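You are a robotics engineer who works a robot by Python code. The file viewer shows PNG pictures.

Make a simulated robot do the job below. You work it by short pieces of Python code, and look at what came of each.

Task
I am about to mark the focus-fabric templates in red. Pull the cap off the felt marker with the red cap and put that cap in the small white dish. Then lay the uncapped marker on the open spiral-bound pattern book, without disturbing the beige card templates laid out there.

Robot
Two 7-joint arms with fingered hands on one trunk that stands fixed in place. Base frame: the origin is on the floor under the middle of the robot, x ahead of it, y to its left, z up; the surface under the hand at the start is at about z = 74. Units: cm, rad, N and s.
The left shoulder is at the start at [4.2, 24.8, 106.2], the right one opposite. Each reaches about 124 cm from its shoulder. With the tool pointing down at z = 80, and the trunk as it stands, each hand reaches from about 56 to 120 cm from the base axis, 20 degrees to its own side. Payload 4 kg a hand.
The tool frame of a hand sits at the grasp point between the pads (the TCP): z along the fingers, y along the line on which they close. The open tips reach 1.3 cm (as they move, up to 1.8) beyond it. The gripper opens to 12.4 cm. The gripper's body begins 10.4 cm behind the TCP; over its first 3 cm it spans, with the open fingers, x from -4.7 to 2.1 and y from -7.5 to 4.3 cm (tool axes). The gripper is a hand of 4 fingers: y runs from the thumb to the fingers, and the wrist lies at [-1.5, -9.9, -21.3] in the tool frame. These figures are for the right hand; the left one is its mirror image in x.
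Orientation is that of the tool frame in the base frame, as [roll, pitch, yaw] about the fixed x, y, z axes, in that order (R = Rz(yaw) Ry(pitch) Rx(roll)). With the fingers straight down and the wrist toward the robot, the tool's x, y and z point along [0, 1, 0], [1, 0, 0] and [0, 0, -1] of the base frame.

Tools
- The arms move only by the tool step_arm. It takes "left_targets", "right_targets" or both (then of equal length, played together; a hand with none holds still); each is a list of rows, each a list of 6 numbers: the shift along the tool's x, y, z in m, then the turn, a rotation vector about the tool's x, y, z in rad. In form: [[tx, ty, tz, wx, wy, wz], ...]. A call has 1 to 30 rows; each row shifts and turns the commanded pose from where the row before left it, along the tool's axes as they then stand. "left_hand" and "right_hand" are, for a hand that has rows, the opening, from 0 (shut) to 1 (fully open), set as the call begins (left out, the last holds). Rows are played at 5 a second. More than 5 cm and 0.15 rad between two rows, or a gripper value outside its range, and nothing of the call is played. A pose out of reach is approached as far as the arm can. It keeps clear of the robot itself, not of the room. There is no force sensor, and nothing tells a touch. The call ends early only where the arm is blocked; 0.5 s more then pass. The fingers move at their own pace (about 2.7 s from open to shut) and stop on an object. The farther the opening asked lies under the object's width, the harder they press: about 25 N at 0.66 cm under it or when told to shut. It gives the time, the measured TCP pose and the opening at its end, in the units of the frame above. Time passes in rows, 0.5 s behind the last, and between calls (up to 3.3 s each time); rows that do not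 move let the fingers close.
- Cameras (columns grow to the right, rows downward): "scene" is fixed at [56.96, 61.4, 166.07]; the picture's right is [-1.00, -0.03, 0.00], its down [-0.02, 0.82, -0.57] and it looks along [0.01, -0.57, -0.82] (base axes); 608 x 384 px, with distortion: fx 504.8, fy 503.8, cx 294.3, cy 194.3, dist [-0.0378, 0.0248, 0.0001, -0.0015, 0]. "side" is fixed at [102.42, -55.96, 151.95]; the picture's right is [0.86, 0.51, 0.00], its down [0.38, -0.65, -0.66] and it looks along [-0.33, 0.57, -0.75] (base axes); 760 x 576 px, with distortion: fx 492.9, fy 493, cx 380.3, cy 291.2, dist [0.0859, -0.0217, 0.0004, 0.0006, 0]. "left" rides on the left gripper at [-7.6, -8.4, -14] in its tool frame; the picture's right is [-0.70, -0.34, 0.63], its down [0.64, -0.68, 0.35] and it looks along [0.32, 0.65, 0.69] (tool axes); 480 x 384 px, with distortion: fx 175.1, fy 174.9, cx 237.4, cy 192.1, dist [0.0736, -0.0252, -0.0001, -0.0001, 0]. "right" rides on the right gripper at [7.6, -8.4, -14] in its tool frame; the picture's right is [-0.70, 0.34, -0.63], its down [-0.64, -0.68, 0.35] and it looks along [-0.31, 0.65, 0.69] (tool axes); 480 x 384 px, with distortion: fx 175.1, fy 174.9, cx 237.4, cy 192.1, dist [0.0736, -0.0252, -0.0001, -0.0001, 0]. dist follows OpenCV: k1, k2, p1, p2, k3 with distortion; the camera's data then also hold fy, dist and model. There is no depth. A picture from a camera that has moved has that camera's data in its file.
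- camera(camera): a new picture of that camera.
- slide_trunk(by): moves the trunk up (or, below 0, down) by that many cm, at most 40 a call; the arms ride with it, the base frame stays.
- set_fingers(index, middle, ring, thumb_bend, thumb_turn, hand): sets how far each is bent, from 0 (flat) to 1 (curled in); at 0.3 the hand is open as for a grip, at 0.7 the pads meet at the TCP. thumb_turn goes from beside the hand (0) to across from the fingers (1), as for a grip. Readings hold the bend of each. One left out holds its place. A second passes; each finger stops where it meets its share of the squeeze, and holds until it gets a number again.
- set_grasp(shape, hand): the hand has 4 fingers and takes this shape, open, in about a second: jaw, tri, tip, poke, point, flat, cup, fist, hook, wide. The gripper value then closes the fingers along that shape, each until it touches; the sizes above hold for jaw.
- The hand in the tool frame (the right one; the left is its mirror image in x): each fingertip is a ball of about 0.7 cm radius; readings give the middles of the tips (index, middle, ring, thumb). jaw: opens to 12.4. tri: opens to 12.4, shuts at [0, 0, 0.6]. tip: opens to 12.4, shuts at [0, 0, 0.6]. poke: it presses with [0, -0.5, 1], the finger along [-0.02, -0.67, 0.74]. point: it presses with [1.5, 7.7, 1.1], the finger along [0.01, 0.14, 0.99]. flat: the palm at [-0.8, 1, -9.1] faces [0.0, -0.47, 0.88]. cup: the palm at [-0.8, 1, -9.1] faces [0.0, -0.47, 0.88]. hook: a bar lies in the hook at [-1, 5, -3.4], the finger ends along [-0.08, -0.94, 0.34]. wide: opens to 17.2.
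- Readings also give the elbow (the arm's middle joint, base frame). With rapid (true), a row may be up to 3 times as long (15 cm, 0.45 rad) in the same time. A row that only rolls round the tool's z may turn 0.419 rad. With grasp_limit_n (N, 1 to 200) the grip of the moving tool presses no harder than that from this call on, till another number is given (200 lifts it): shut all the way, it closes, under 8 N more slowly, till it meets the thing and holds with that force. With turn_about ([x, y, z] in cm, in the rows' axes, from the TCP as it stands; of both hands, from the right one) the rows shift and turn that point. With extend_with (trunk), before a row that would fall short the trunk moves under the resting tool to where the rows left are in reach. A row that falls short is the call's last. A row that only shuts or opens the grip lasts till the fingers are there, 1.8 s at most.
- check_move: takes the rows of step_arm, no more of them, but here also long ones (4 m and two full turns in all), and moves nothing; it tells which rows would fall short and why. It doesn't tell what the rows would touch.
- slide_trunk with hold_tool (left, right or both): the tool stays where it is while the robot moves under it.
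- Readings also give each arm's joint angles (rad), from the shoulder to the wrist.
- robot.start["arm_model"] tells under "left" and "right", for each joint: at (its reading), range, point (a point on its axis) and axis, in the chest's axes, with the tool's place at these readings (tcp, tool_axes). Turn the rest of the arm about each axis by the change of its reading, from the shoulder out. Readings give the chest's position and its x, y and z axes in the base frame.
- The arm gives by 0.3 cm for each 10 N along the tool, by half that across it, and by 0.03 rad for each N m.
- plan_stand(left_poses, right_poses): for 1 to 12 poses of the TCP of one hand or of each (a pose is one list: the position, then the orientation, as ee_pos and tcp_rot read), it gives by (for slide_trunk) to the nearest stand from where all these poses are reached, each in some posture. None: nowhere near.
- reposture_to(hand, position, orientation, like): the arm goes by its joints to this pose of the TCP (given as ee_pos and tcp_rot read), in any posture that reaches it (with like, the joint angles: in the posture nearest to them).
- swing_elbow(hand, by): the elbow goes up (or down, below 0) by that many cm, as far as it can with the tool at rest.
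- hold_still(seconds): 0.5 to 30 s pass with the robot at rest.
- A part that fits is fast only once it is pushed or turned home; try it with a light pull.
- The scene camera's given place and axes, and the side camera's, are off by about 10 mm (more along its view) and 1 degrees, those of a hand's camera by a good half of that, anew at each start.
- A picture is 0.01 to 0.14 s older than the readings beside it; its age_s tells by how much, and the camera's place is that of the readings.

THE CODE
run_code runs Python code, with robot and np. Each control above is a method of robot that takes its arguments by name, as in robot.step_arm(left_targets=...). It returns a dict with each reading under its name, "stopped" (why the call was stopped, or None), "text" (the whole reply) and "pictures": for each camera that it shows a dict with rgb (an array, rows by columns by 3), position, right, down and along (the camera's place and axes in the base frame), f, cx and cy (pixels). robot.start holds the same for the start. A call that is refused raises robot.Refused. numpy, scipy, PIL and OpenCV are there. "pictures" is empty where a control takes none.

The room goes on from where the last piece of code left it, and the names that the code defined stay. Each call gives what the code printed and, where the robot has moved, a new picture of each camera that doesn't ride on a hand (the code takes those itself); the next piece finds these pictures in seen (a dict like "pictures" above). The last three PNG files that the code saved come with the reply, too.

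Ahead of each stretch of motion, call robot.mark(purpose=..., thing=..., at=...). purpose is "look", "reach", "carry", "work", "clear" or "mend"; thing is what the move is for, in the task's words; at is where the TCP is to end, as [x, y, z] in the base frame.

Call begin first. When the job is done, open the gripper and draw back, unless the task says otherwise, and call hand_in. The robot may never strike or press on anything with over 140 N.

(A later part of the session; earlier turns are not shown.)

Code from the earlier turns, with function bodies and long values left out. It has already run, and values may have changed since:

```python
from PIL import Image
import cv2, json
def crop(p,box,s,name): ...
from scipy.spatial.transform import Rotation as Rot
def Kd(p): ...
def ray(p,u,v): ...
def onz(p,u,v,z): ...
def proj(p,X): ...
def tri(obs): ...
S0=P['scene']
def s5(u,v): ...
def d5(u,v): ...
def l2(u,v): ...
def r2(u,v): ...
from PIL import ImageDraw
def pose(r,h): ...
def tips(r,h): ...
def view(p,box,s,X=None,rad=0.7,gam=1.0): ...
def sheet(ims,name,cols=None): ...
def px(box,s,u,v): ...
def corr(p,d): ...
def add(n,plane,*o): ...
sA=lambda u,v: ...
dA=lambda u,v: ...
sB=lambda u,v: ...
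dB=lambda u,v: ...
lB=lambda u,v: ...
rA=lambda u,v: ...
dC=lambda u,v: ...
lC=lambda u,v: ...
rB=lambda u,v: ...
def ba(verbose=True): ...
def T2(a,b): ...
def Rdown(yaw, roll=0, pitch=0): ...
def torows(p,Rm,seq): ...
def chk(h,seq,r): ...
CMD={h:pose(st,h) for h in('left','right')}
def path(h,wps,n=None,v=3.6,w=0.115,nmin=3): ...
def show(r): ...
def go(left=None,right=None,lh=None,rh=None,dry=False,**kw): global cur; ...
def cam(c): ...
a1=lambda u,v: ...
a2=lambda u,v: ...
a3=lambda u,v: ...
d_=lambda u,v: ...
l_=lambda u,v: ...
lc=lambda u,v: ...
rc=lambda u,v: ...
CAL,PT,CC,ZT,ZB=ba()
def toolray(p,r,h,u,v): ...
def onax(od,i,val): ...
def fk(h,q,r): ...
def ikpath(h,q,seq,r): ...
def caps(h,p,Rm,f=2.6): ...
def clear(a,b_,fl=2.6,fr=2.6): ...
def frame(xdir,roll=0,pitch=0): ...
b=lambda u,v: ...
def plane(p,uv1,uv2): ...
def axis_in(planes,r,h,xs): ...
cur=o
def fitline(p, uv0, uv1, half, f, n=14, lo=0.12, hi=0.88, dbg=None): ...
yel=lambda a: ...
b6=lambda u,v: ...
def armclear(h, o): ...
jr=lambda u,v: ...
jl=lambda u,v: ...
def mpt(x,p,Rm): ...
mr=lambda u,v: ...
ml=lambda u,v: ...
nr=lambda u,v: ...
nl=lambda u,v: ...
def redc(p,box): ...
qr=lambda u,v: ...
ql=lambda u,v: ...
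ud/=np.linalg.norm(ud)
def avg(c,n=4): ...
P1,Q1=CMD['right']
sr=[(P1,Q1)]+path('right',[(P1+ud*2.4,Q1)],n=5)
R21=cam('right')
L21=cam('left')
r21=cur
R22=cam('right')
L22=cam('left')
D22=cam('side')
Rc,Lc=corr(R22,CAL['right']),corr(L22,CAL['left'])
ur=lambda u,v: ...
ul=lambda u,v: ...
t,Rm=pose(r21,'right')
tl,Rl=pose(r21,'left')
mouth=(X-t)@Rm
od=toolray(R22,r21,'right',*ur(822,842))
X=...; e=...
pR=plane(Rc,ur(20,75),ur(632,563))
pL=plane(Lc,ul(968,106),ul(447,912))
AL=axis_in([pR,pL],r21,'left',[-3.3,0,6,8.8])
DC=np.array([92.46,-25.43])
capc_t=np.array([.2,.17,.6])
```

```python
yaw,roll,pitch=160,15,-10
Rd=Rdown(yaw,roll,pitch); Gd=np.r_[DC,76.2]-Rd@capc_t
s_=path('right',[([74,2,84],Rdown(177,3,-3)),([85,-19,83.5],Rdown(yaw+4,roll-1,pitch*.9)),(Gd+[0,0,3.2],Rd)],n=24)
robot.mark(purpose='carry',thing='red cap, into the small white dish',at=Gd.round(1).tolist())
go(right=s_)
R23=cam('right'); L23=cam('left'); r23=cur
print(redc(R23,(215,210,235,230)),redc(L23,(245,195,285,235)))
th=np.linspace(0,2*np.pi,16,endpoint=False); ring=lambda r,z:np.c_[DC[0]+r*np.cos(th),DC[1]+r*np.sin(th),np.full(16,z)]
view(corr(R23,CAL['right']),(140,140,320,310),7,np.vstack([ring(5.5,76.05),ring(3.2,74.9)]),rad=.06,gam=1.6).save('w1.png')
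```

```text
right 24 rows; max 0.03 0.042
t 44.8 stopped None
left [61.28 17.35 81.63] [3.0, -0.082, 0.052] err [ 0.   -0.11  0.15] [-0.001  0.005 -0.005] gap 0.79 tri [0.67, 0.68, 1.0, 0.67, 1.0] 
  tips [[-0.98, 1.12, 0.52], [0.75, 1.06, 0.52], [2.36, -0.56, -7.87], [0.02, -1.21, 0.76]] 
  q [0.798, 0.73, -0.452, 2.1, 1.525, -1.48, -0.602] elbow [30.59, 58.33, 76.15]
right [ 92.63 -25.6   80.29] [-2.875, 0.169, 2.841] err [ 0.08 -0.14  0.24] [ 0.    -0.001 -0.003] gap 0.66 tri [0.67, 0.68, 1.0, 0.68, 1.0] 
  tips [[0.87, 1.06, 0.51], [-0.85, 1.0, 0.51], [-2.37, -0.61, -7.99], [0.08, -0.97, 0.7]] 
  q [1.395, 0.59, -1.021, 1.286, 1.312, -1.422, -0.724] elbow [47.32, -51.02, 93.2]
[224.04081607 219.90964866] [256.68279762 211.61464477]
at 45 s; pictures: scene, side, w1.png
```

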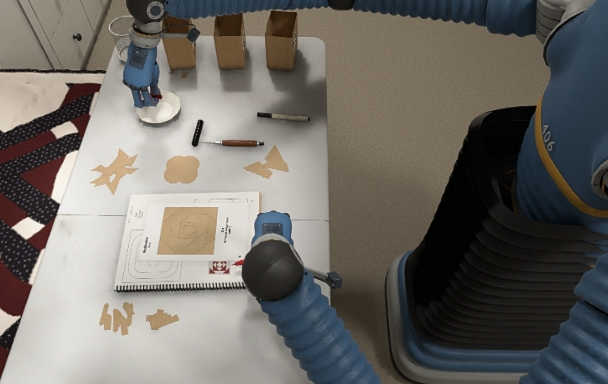

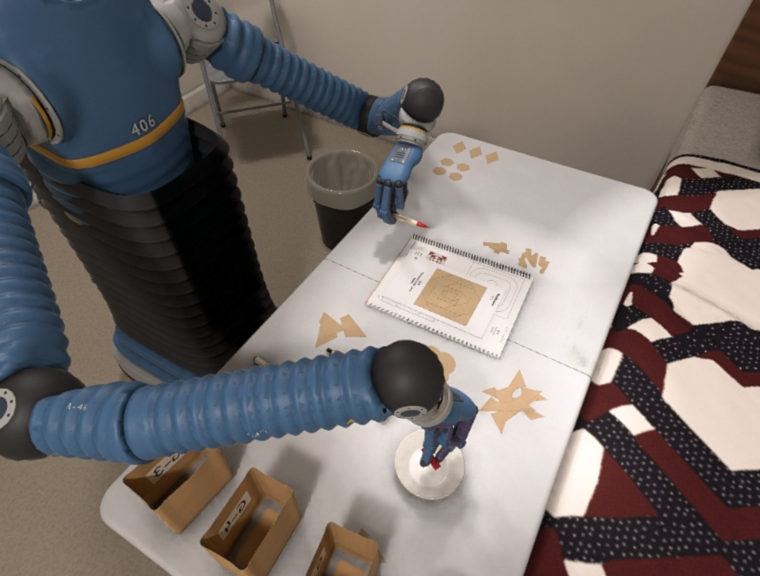

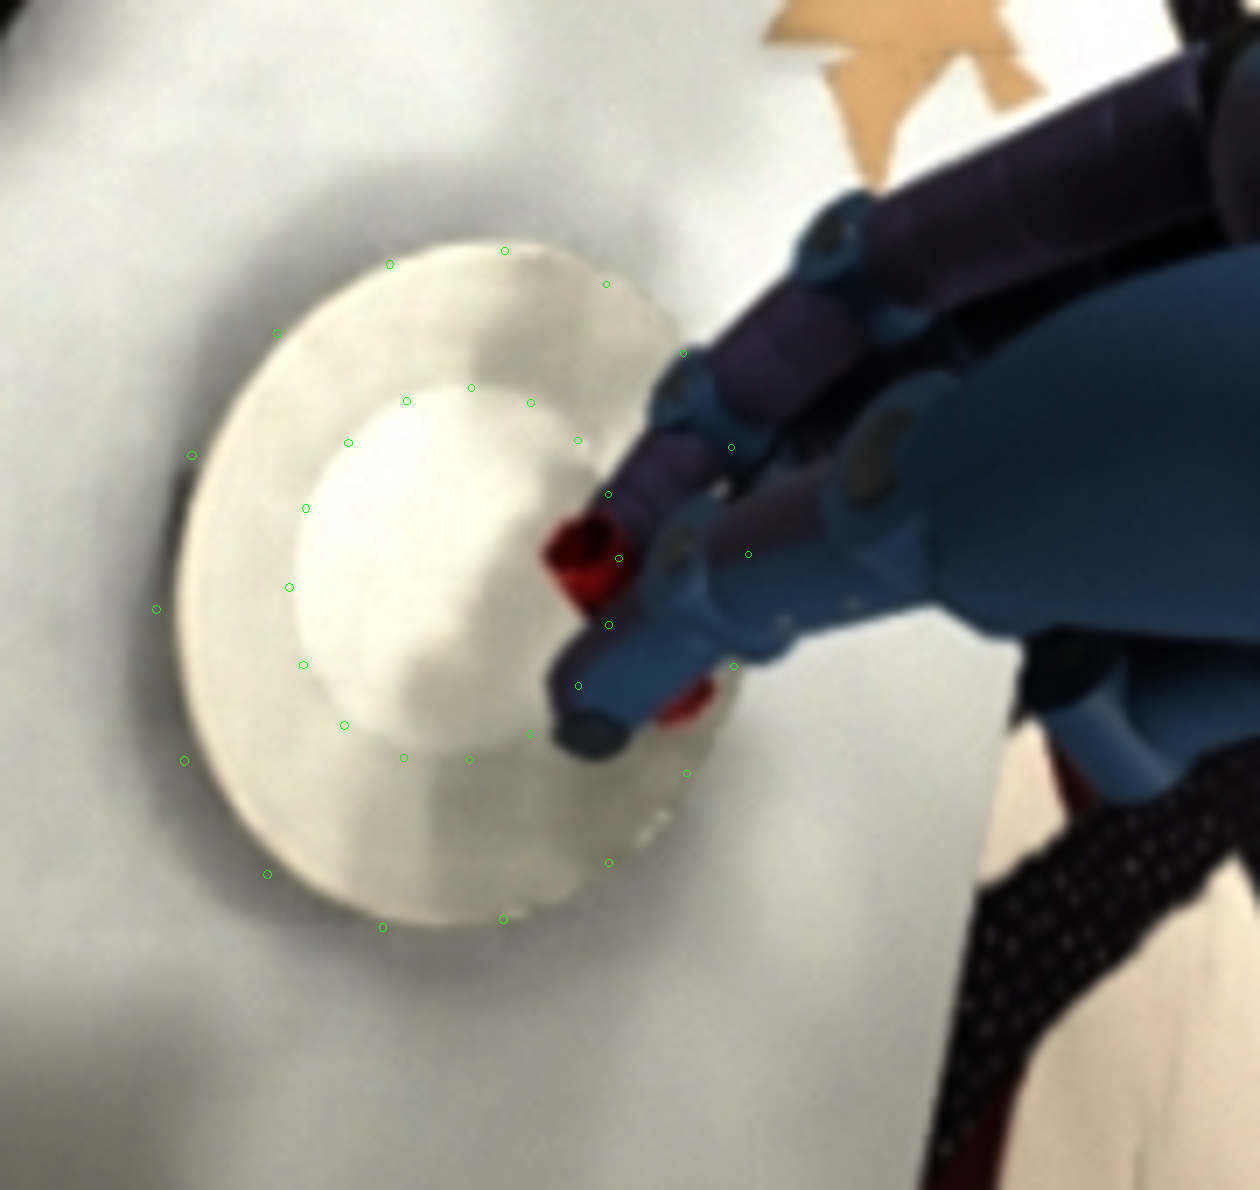

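```python
low=lambda P_,r:(np.array(P_)@Rd.T)[:,2]-r
lo=np.r_[low([[-1.4,.25,1.4]],.6),low([[.87,2.0,.5],[-.85,2.0,.5],[0,-1,.7]],.7)]; print(lo)
zt=74.9+.25-lo.min(); print(zt)
errR=pose(r23,'right')[0]-CMD['right'][0]
Gd2=np.r_[Gd[:2],zt]
go(right=path('right',[(Gd2-errR,Rd)],n=5))
print(tips(cur,'right').round(2))
Ra=cam('right'); print(redc(Ra,(215,210,235,230)))
view(Ra,(140,140,320,310),5,gam=1.3).save('x1.png')
assert cur['stopped'] is None
robot.mark(purpose='clear',thing='red cap, let go in the small white dish',at=Gd2.round(1).tolist())
go(right=[CMD['right']]*3,rh=0.2)
Rb=cam('right')
view(Rb,(140,140,320,310),5,gam=1.3).save('x2.png')
```

```text
[-1.76163274 -1.83918991 -1.55069214 -1.10705682]
76.98918990724911
right 5 rows; max 0.009 0.0
t 46.1 stopped None
left [61.28 17.34 81.64] [3.0, -0.082, 0.052] err [ 0.   -0.12  0.16] [-0.001  0.005 -0.005] gap 0.79 tri [0.67, 0.68, 1.0, 0.67, 1.0] 
  tips [[-0.98, 1.12, 0.52], [0.75, 1.06, 0.52], [2.36, -0.56, -7.87], [0.02, -1.21, 0.76]] 
  q [0.798, 0.73, -0.452, 2.1, 1.525, -1.482, -0.602] elbow [30.59, 58.33, 76.15]
right [ 92.56 -25.45  76.92] [-2.875, 0.171, 2.842] err [ 0.1  -0.12  0.17] [ 0.    -0.003 -0.003] gap 0.84 tri [0.67, 0.68, 1.0, 0.67, 1.0] 
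  tips [[0.87, 1.06, 0.51], [-0.88, 1.1, 0.5], [-2.37, -0.61, -7.99], [0.02, -1.0, 0.7]] 
  q [1.356, 0.588, -1.025, 1.285, 1.293, -1.388, -0.733] elbow [46.68, -51.29, 91.86]
[[ 92.13 -24.39  76.01]
 [ 93.79 -24.86  76.31]
 [ 93.96 -24.3   85.08]
 [ 92.27 -26.56  76.51]]
[224.00386787 220.64321979]
right 3 rows; max 0.0 0.0
t 48.4 stopped None
left [61.28 17.34 81.64] [3.0, -0.082, 0.052] err [ 0.   -0.12  0.16] [-0.001  0.005 -0.005] gap 0.96 tri [0.68, 0.68, 1.0, 0.66, 1.0] 
  tips [[-0.84, 1.16, 0.49], [0.75, 1.06, 0.52], [2.36, -0.56, -7.87], [0.03, -1.29, 0.73]] 
  q [0.798, 0.73, -0.452, 2.1, 1.525, -1.48, -0.602] elbow [30.59, 58.33, 76.15]
right [ 92.56 -25.27  77.08] [-2.876, 0.169, 2.839] err [0.1  0.06 0.33] [-0.    -0.001 -0.001] gap 2.48 tri [0.62, 0.62, 0.95, 0.62, 1.0] 
  tips [[0.83, 2.02, 0.41], [-0.84, 1.82, 0.44], [-2.4, -1.07, -6.69], [0.02, -2.01, 0.7]] 
  q [1.356, 0.586, -1.025, 1.285, 1.292, -1.388, -0.731] elbow [47.01, -51.11, 91.55]
at 48 s; pictures: scene, side, x1.png, x2.png
```

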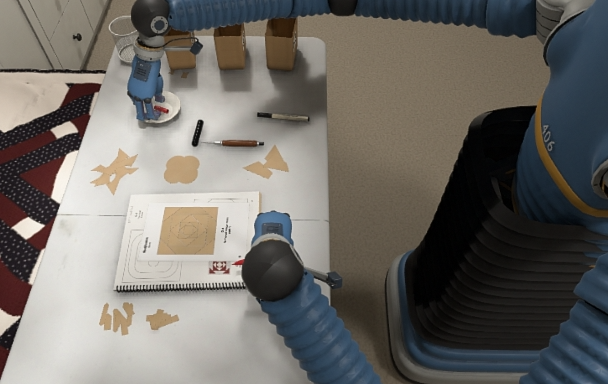

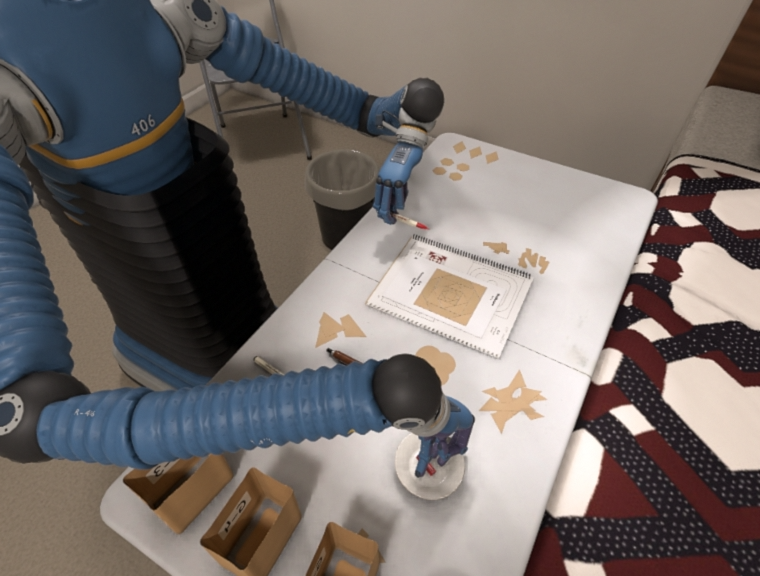

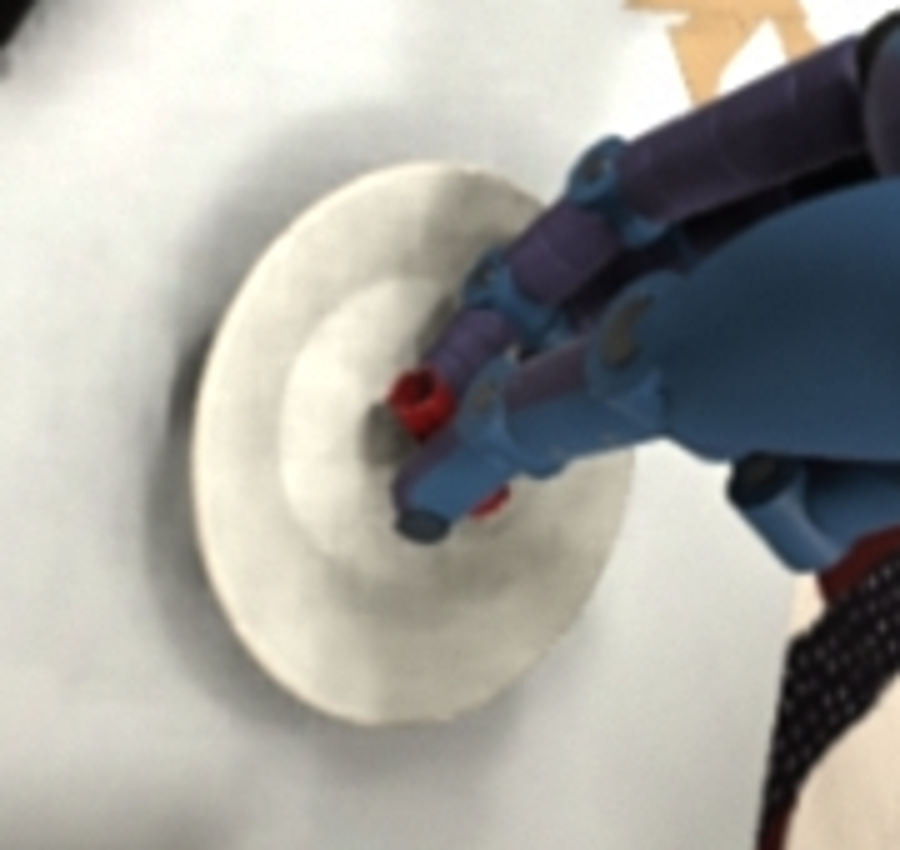

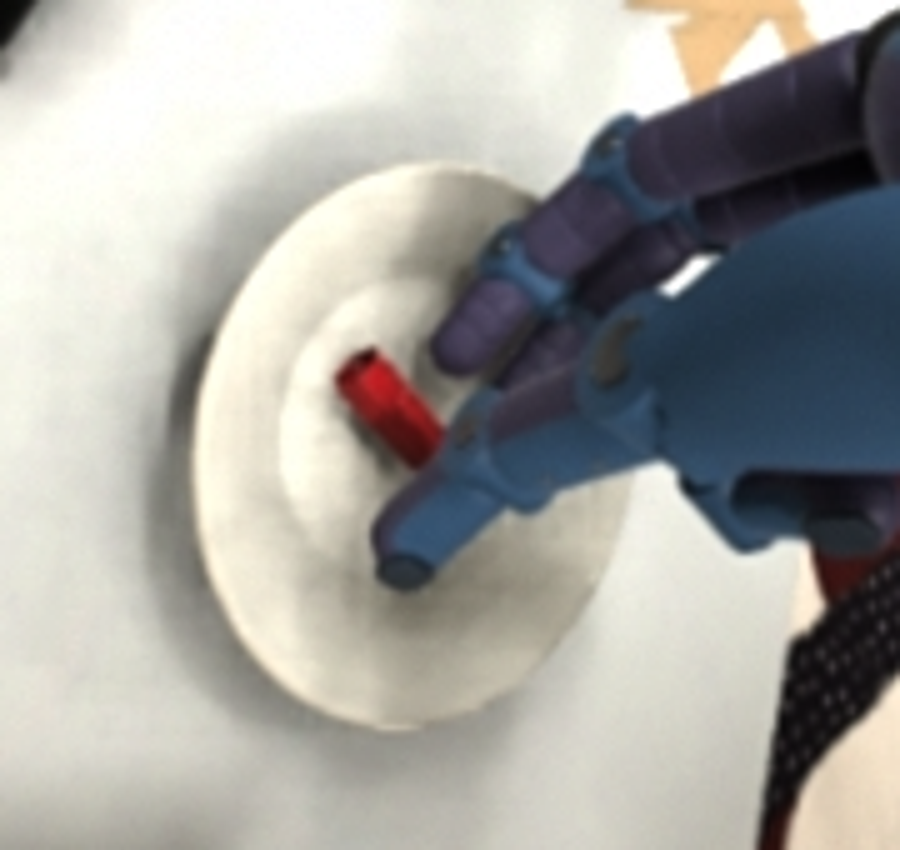

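```python
L24=avg('left');D24=avg('side');S24=avg('scene'); r24=cur
print(redc(L24,(245,195,285,235)))
tl,Rl=pose(r24,'left'); ml_=tl+np.array([[-3.3,.99,-.9],[5.55,-1.02,.6],[8.14,-1.51,1.18]])@Rl.T
view(corr(L24,CAL['left']),(150,200,280,330),9,ml_,rad=.1,gam=.8).save('y1.png')
sheet([view(corr(D24,CAL['side']),(380,195,440,240),16,ml_,rad=.1,gam=.8),view(corr(S24,CAL['scene']),(205,245,265,295),14,ml_,rad=.1,gam=1)],'y2.png')
# top view of the book from the start picture
xs=np.arange(60,98,.035); ys=np.arange(25,-4,-.035); XX,YY=np.meshgrid(xs,ys)
uv=proj(CC['S0'],np.c_[XX.ravel(),YY.ravel(),np.full(XX.size,ZB)]).reshape(*XX.shape,2).astype(np.float32)
top=cv2.remap((255*(S0['rgb']/255.)**2.2).astype(np.uint8),uv[...,0],uv[...,1],cv2.INTER_CUBIC); im=Image.fromarray(top); d=ImageDraw.Draw(im)
for x in range(60,98,5): d.line([((x-60)/.035,0),((x-60)/.035,12)],fill=(0,0,255)); d.text(((x-60)/.035+3,12),str(x),fill=(0,0,255))
for y in range(0,25,1): d.line([(0,(25-y)/.035),(12,(25-y)/.035)],fill=(0,0,255)); d.text((14,(25-y)/.035-5),str(y),fill=(0,0,255))
im.save('y3.png')
```

```text
[255.97226626 212.4677509 ]
at 48 s; pictures: y1.png, y2.png, y3.png
```

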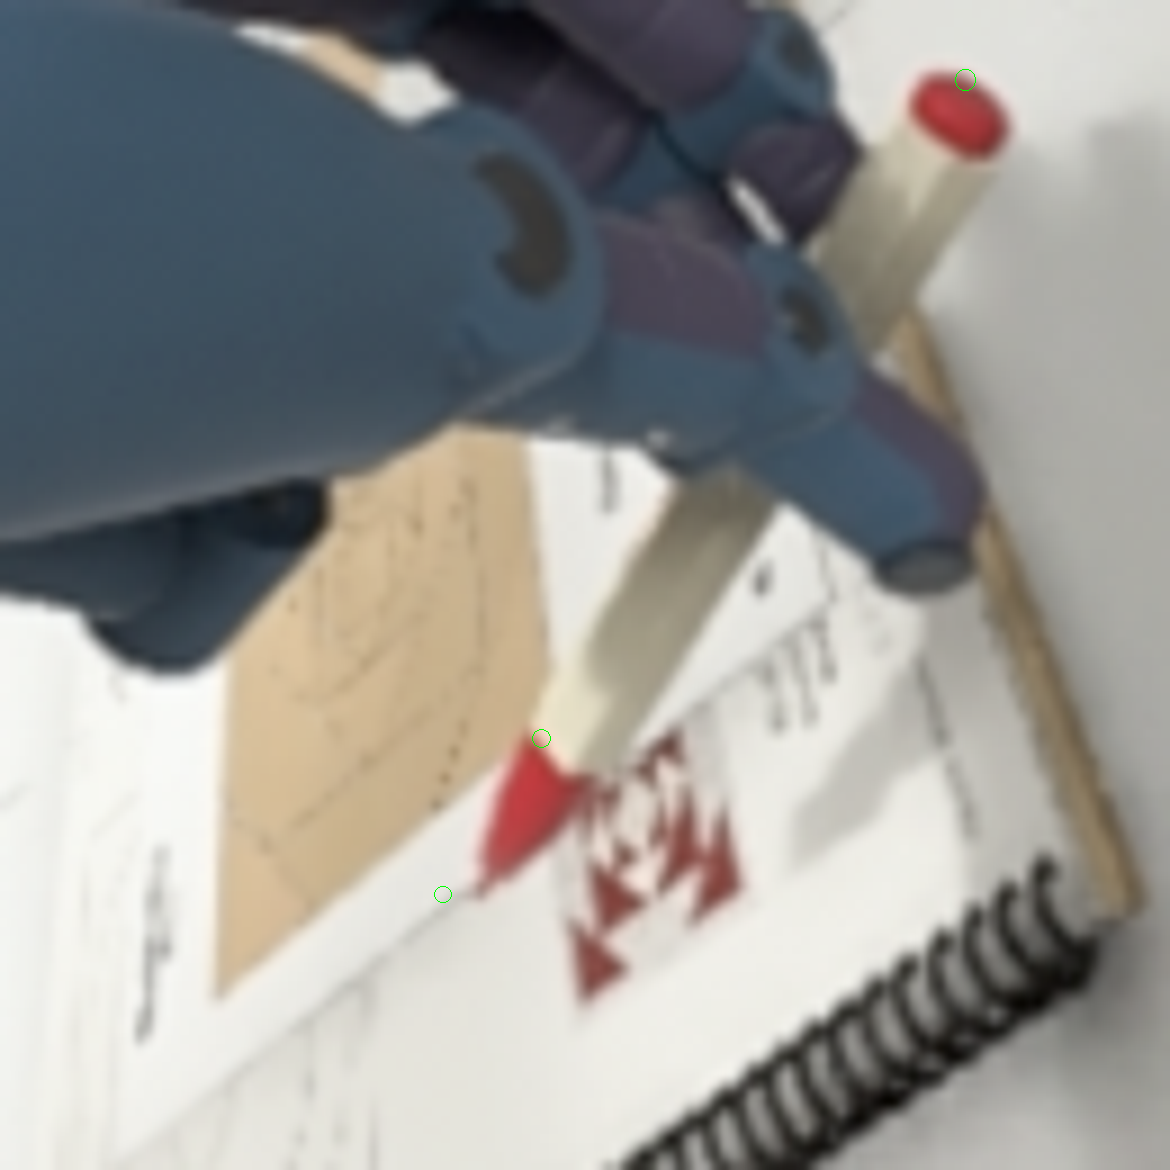

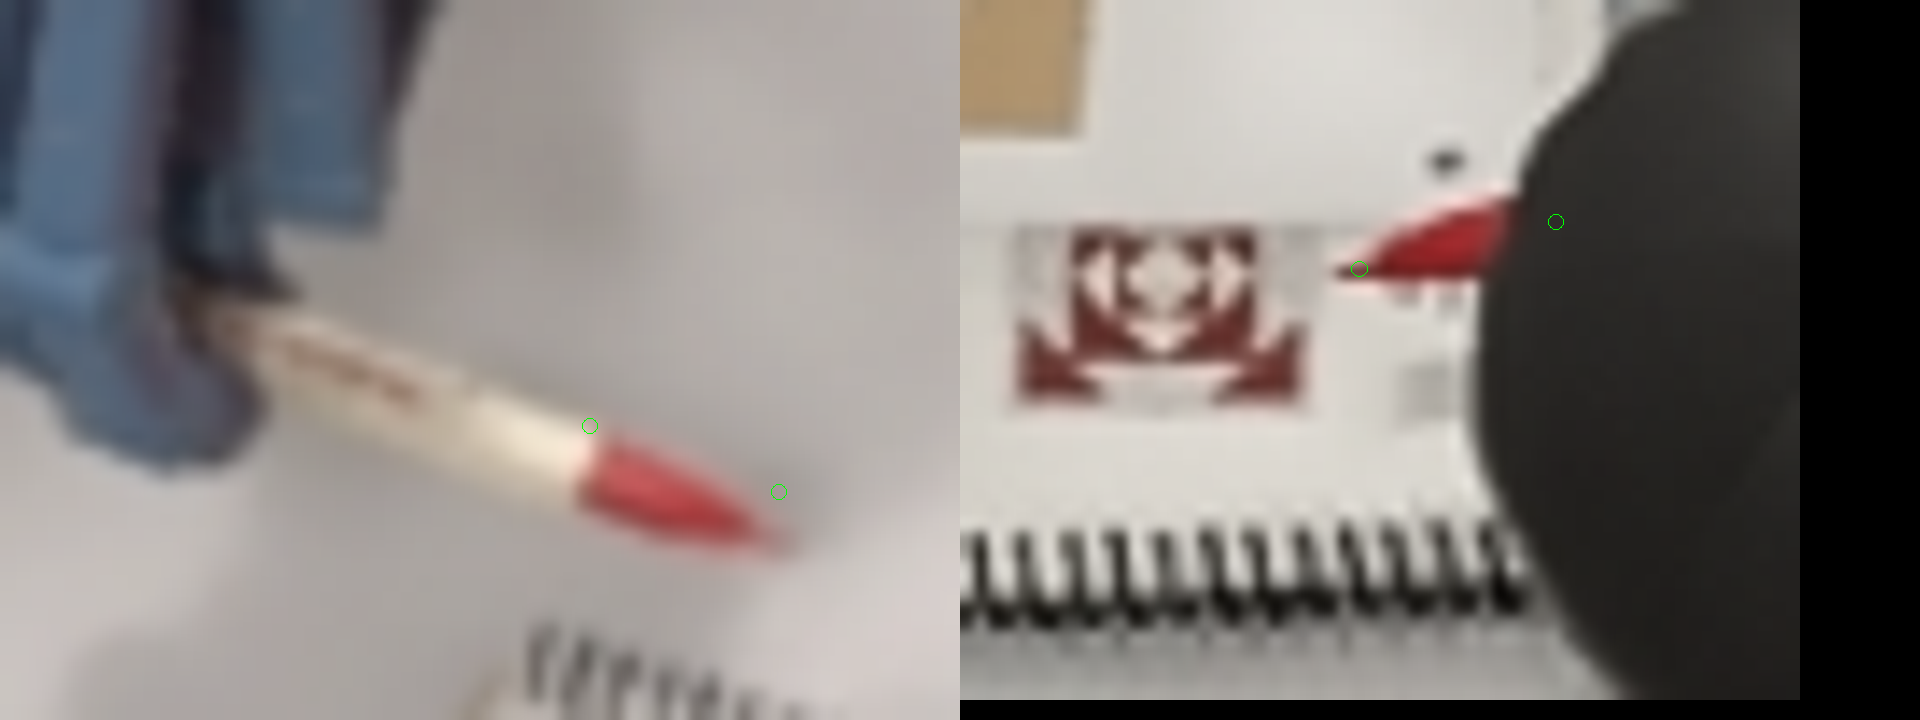

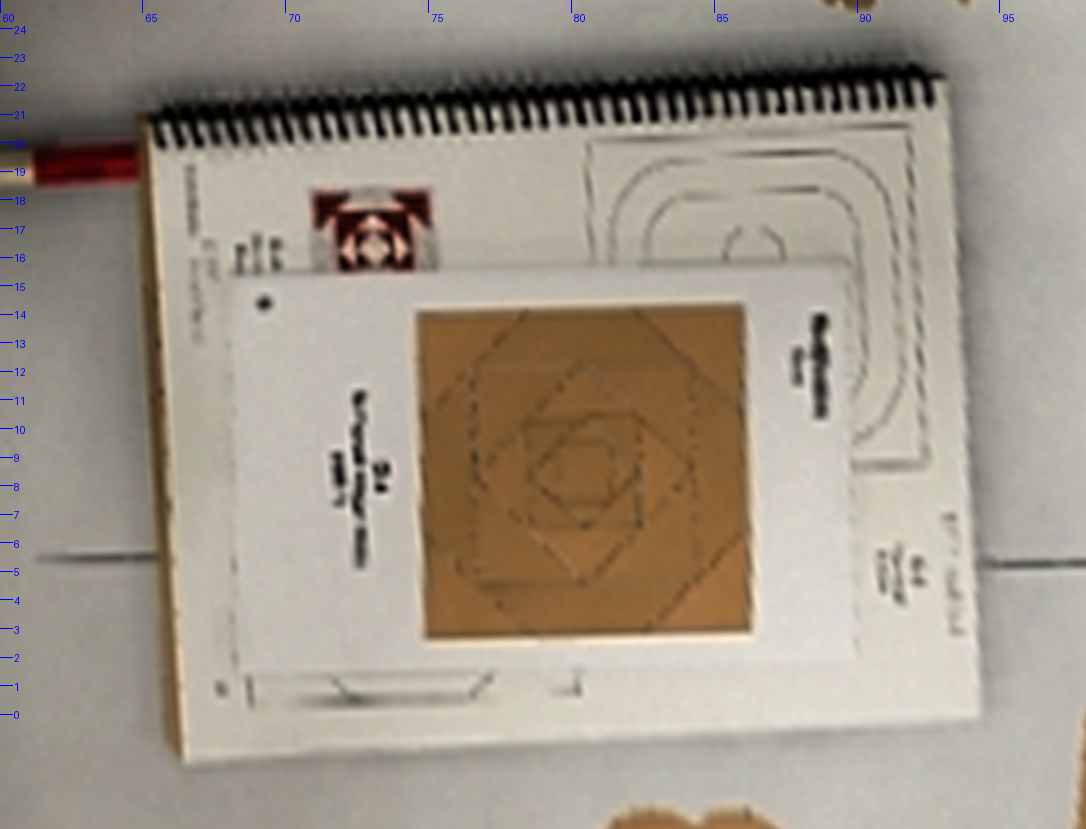

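```python
Lc,Dc,Sc=corr(L24,CAL['left']),corr(D24,CAL['side']),corr(S24,CAL['scene'])
yd=lambda u,v:px((380,195),16,u,v); ys_=lambda u,v:px((205,245),14,u-960,v)
N,e=tri([(Lc,*ul(470,910)),(Dc,*yd(800,545)),(Sc,*ys_(1335,275))]); print(N,((N-tl)@Rl).round(2),e)
J,e=tri([(Lc,*ul(554,757)),(Dc,*yd(592,470)),(Sc,*ys_(1505,235))]); print(J,((J-tl)@Rl).round(2),e)
pD=plane(Dc,yd(260,352),yd(800,545)); pL=plane(Lc,ul(959,116),ul(470,910))
AL=axis_in([pD,pL],r24,'left',[-3.0,0,5.7,8.4]); print(AL)
dt=AL[-1]-AL[0]; dt/=np.linalg.norm(dt); print(dt,Rl@dt)
def place(roll,dip):
    # tool attitude that puts the marker along the strip, nib dipping by dip degrees
    a=np.radians(2.0); w=np.array([np.cos(a)*np.cos(np.radians(dip)),np.sin(a)*np.cos(np.radians(dip)),-np.sin(np.radians(dip))])
    ax=np.cross(dt,[1,0,0]); B=Rot.from_rotvec(ax/np.linalg.norm(ax)*np.arccos(dt[0])).as_matrix()
    return frame(w,roll)@B
for roll,dip in [(0,0),(0,3),(6,3),(-6,3),(6,5)]:
    Q=place(roll,dip); M=AL@Q.T; Tt=np.array([[-.9,1.1,.53],[.8,1.05,.5],[0,-1.25,.73],[-.9,1.8,.48],[.8,1.8,.48],[0,-1.95,.72]])@Q.T
    print(roll,dip,'marker z',(M[:,2]-np.array([.57,.57,.57,0.05])).round(2),'y',M[1,1].round(2),'tips z',(Tt[:,2]-.68).round(2),'y',Tt[:,1].round(1))
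```

```text
[69.86 18.97 80.28] [ 8.51 -1.46  1.88] [0.1, 0.01, 0.1]
[67.29 18.43 80.82] [ 5.97 -0.95  1.19] [0.06, 0.31, 0.27]
[[-3.    0.78 -0.79]
 [ 0.    0.18 -0.08]
 [ 5.7  -0.96  1.27]
 [ 8.4  -1.5   1.91]]
[ 0.95515986 -0.19103197  0.22622207] [ 0.9630175   0.20753062 -0.17183811]
0 0 marker z [-0.5  -0.5  -0.5   0.02] y -0.18 tips z [-1.42 -1.01 -1.36 -1.39 -1.01 -1.34] y [-1.  -1.2  1.2 -1.6 -1.9  1.9]
0 3 marker z [-0.33 -0.49 -0.81 -0.43] y -0.18 tips z [-1.37 -1.04 -1.38 -1.33 -1.03 -1.37] y [-1.  -1.2  1.2 -1.6 -1.9  1.9]
6 3 marker z [-0.35 -0.51 -0.82 -0.45] y -0.18 tips z [-1.47 -1.17 -1.25 -1.5  -1.23 -1.16] y [-0.9 -1.1  1.3 -1.6 -1.9  2. ]
-6 3 marker z [-0.31 -0.48 -0.79 -0.42] y -0.17 tips z [-1.27 -0.92 -1.51 -1.16 -0.83 -1.56] y [-1.  -1.2  1.1 -1.7 -1.9  1.8]
6 5 marker z [-0.24 -0.51 -1.03 -0.76] y -0.18 tips z [-1.43 -1.19 -1.27 -1.46 -1.25 -1.18] y [-0.9 -1.1  1.3 -1.6 -1.9  2. ]
at 48 s; pictures: none, as the robot has not moved
```

```python
QP=place(3,3); PP=np.array([71.6,17.72,0])-QP@AL[1]; PP[2]=76.5; print(PP)
errL=tl-CMD['left'][0]
sl=path('left',[([68.5,17.9,80.6],Rot.from_matrix(np.array([CMD['left'][1],QP])).mean(weights=[.3,.7]).as_matrix()),(PP-errL+[0,0,2.4],QP)],n=10)
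pR_,QR_=CMD['right']
sr=path('right',[(pR_+[0,0,4.5],QR_),([89.5,-23,87],Rdown(155,12,-8))],n=10)
o=ikpath('right',cur['right_joint angles'],sr,cur); print(armclear('right',o)); o=ikpath('left',cur['left_joint angles'],sl+[(PP,QP)],cur); print(armclear('left',o))
robot.mark(purpose='carry',thing='uncapped marker, onto the pattern book',at=PP.round(1).tolist())
go(left=sl,right=sr)
L25=cam('left');D25=cam('side');r25=cur
print(redc(L25,(245,195,285,235)))
tl,Rl=pose(cur,'left'); ml_=tl+AL@Rl.T; print(ml_.round(2))
gl=np.array([[x,17.72+(x-71.6)*.035,74.9] for x in np.arange(68,81,2)])
view(corr(L25,CAL['left']),(150,190,310,340),7,np.vstack([ml_,gl]),rad=.1,gam=1).save('z1.png')
view(corr(D25,CAL['side']),(400,200,480,265),14,np.vstack([ml_,gl]),rad=.1,gam=1).save('z2.png')
```

```text
[71.64276734 17.90010369 76.5       ]
[11.8  2.4]
[ 4.6 62.9]
left 10 rows; max 0.015 0.041
right 10 rows; max 0.016 0.033
t 51.5 stopped None
left [71.57 17.98 79.09] [-3.077, -0.165, -0.173] err [-0.07 -0.04  0.35] [ 0.    -0.001  0.001] gap 0.96 tri [0.67, 0.68, 1.0, 0.66, 1.0] 
  tips [[-0.94, 1.07, 0.54], [0.75, 1.06, 0.52], [2.36, -0.56, -7.87], [-0.04, -1.22, 0.67]] 
  q [0.979, 0.642, -0.614, 1.845, 1.438, -1.609, -0.909] elbow [37.59, 54.26, 79.26]
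right [ 89.54 -23.1   87.11] [-2.93, 0.132, 2.74] err [ 0.04 -0.1   0.11] [-0.001  0.003 -0.006] gap 2.42 tri [0.62, 0.62, 0.95, 0.62, 1.0] 
  tips [[0.83, 2.02, 0.41], [-0.96, 1.92, 0.45], [-2.4, -1.07, -6.69], [0.02, -2.01, 0.7]] 
  q [1.428, 0.609, -0.974, 1.396, 1.337, -1.484, -0.532] elbow [47.27, -52.24, 95.3]
[256.82244625 212.45591853]
[[68.39 17.69 79.33]
 [71.53 17.8  79.16]
 [77.48 18.   78.84]
 [80.3  18.1  78.69]]
at 52 s; pictures: scene, side, z1.png, z2.png
```

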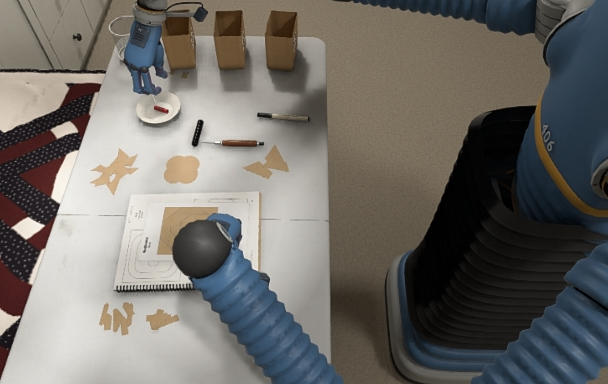

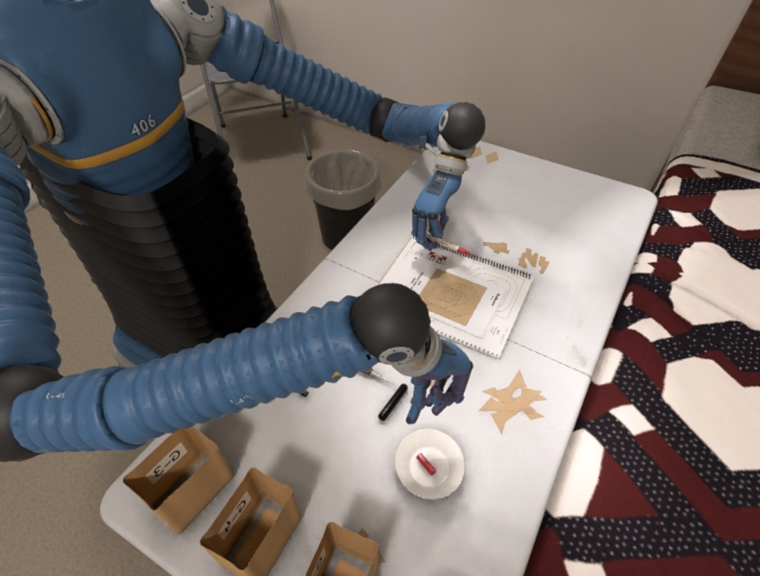

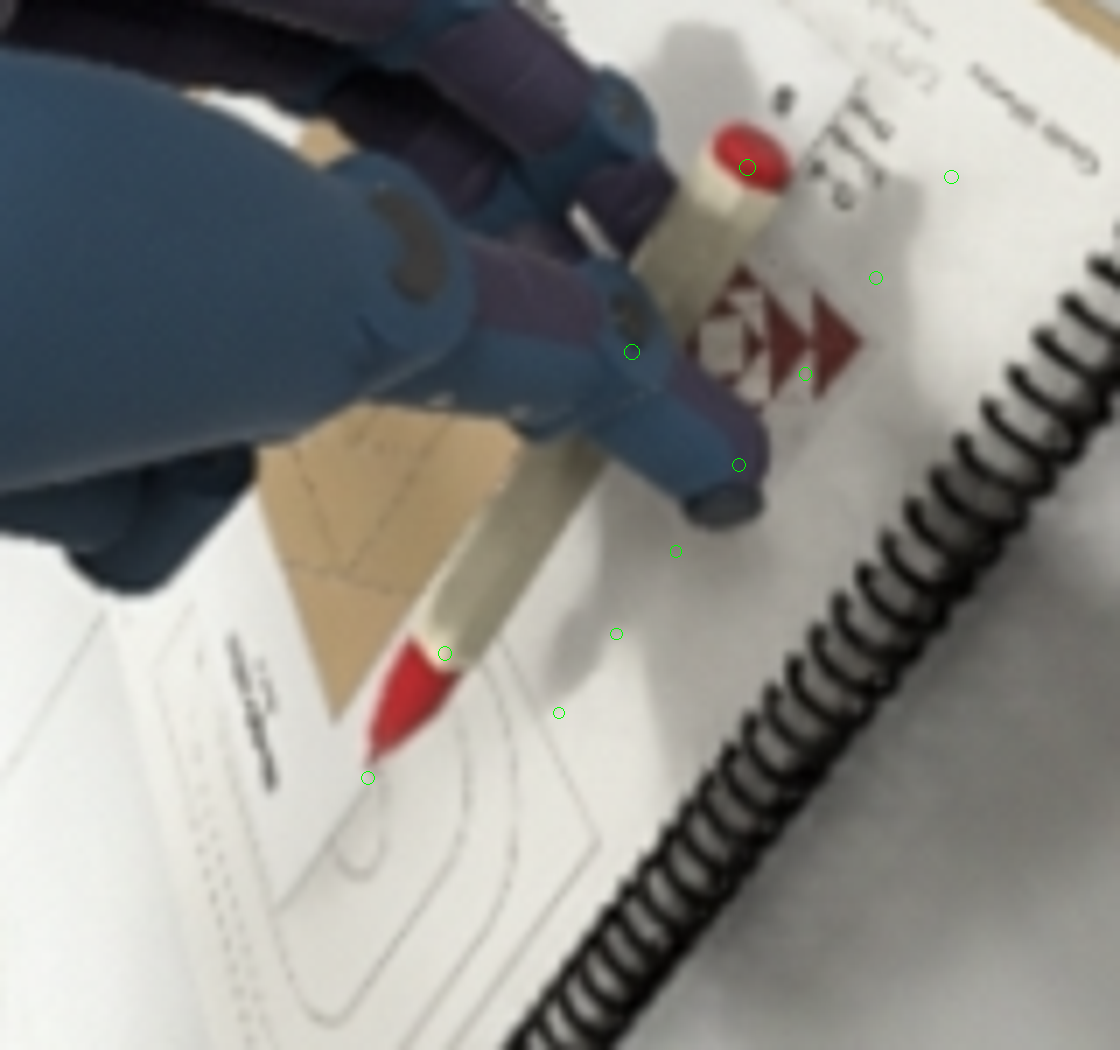

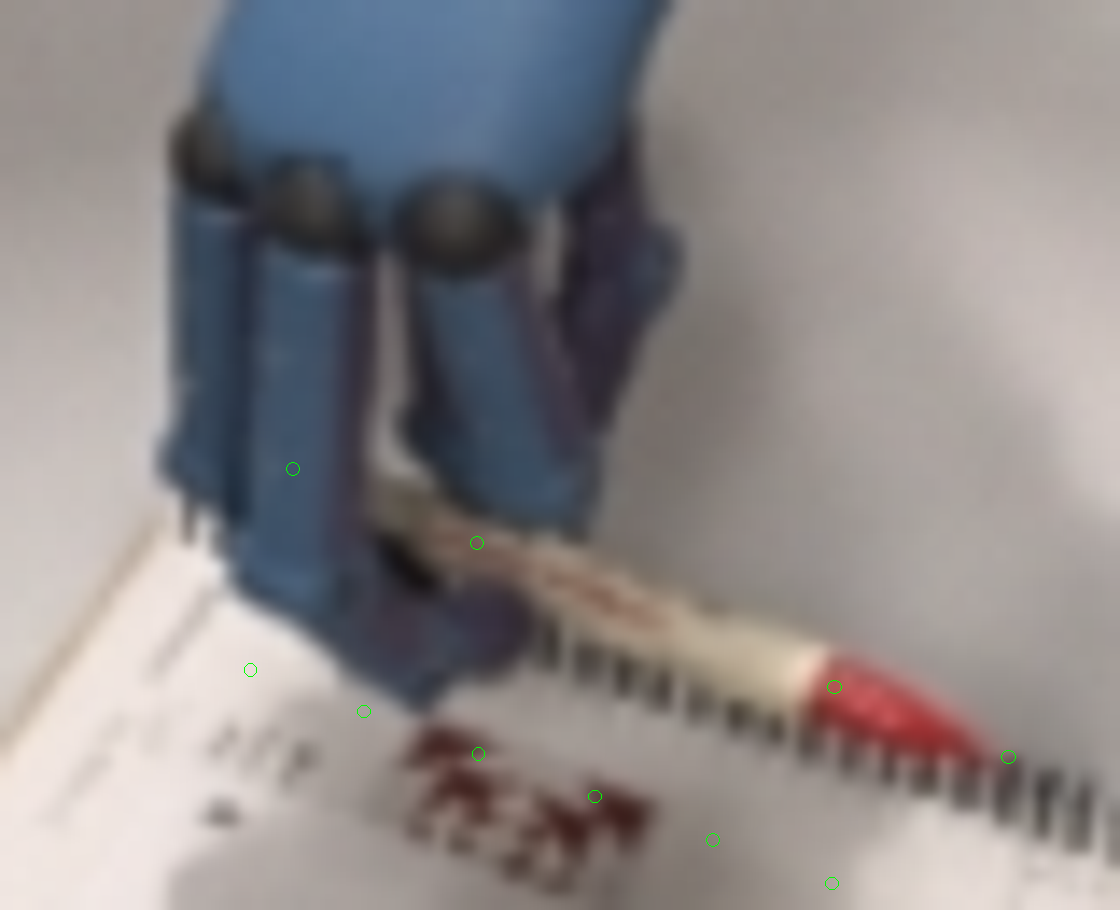

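```python
errL=pose(cur,'left')[0]-CMD['left'][0]
sl=path('left',[(PP-errL+[0,0,0.02],QP)],n=7)
sr=path('right',[([79,-21,94],Rdown(140,10,-4))],n=7)
o=ikpath('right',cur['right_joint angles'],sr,cur); print(armclear('right',o),o[-1][0].round(2))
go(left=sl,right=sr,rh=1.0)
print(tips(cur,'left').round(2))
L26=cam('left');D26=cam('side');r26=cur
print(redc(L26,(245,195,285,235)))
view(corr(L26,CAL['left']),(150,190,310,340),7,gl,rad=.1,gam=1).save('z3.png')
```

```text
[14.9  7.2] [ 1.43  0.7  -0.93  1.7   1.32 -1.56 -0.04]
left 7 rows; max 0.005 0.0
right 7 rows; max 0.024 0.054
t 53.4 stopped None
left [71.67 18.01 76.42] [-3.077, -0.165, -0.173] err [-0.04  0.07  0.25] [ 0.    -0.001  0.001] gap 0.96 tri [0.67, 0.68, 1.0, 0.66, 1.0] 
  tips [[-0.94, 1.07, 0.54], [0.75, 1.06, 0.52], [2.36, -0.56, -7.87], [-0.04, -1.22, 0.67]] 
  q [0.948, 0.642, -0.627, 1.833, 1.417, -1.58, -0.937] elbow [36.63, 54.05, 78.41]
right [ 79.03 -21.02  94.06] [-2.963, 0.068, 2.454] err [ 0.03 -0.02  0.06] [0.004 0.001 0.001] gap 11.63 tri [0.3, 0.3, 0.95, 0.21, 0.98] 
  tips [[0.89, 6.85, 0.5], [-0.9, 6.79, 0.53], [-2.4, -1.07, -6.69], [-0.01, -6.72, 0.25]] 
  q [1.431, 0.712, -0.922, 1.71, 1.328, -1.569, -0.033] elbow [44.46, -56.61, 96.29]
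[[70.68 17.13 75.67]
 [72.32 16.86 75.96]
 [72.7  17.88 84.59]
 [71.94 19.24 75.83]]
[256.58418757 212.31133336]
at 54 s; pictures: scene, side, z3.png
```

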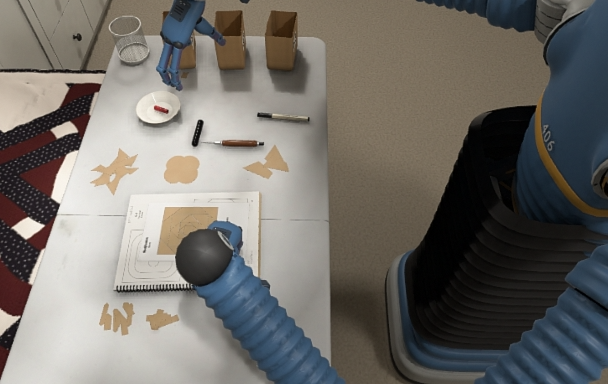

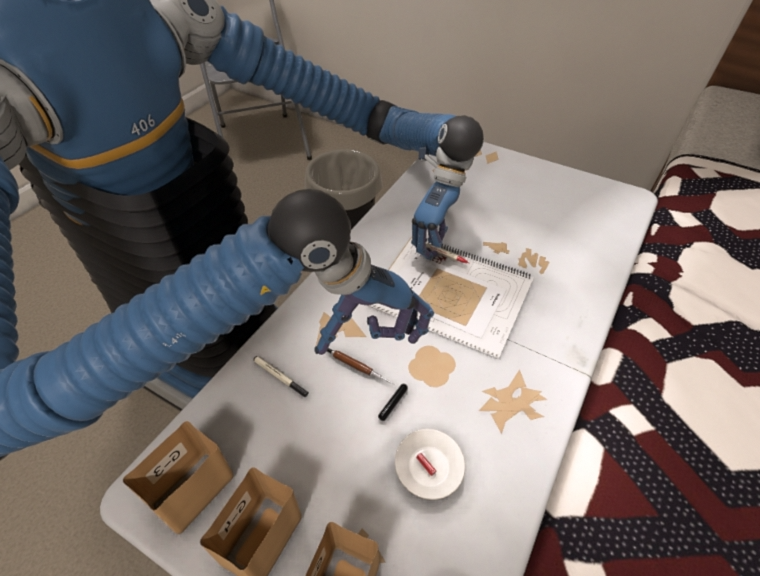

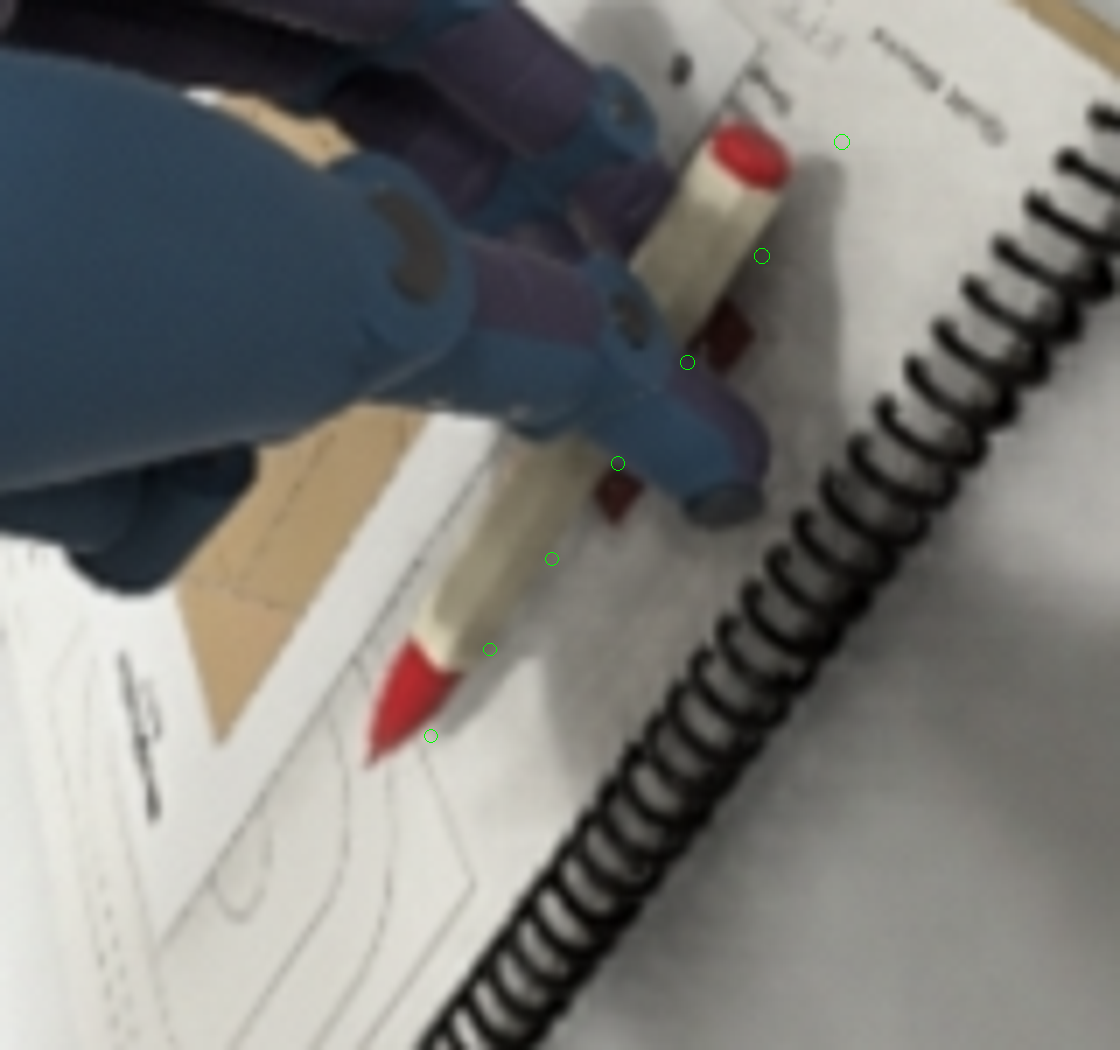

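```python
robot.mark(purpose='clear',thing='uncapped marker, let go on the pattern book',at=[66,26,90])
go(left=[CMD['left']]*3,lh=0.18)
print(tips(cur,'left').round(2))
L27=cam('left');r27=cur
view(corr(L27,CAL['left']),(150,190,310,340),7,gl,rad=.1,gam=1).save('z4.png')
```

```text
left 3 rows; max 0.0 0.0
t 55.6 stopped None
left [71.65 18.01 76.46] [-3.077, -0.165, -0.173] err [-0.06  0.07  0.29] [ 0.    -0.001  0.001] gap 2.31 tri [0.63, 0.63, 0.95, 0.62, 1.0] 
  tips [[-0.93, 1.8, 0.51], [0.89, 1.87, 0.46], [2.39, -1.12, -6.71], [0.02, -2.09, 0.73]] 
  q [0.948, 0.642, -0.625, 1.833, 1.417, -1.58, -0.937] elbow [36.63, 54.05, 78.41]
right [ 79.03 -21.04  94.11] [-2.963, 0.068, 2.454] err [ 0.03 -0.04  0.11] [0.004 0.001 0.001] gap 11.48 tri [0.3, 0.3, 0.95, 0.1, 0.98] 
  tips [[0.88, 6.91, 0.37], [-0.9, 6.79, 0.53], [-2.4, -1.07, -6.69], [0.02, -6.83, 0.07]] 
  q [1.433, 0.712, -0.922, 1.71, 1.328, -1.571, -0.033] elbow [44.41, -56.49, 96.61]
[[70.54 16.41 75.69]
 [72.29 16.03 76.03]
 [73.   18.47 83.53]
 [72.13 20.09 75.88]]
at 56 s; pictures: scene, side, z4.png
```

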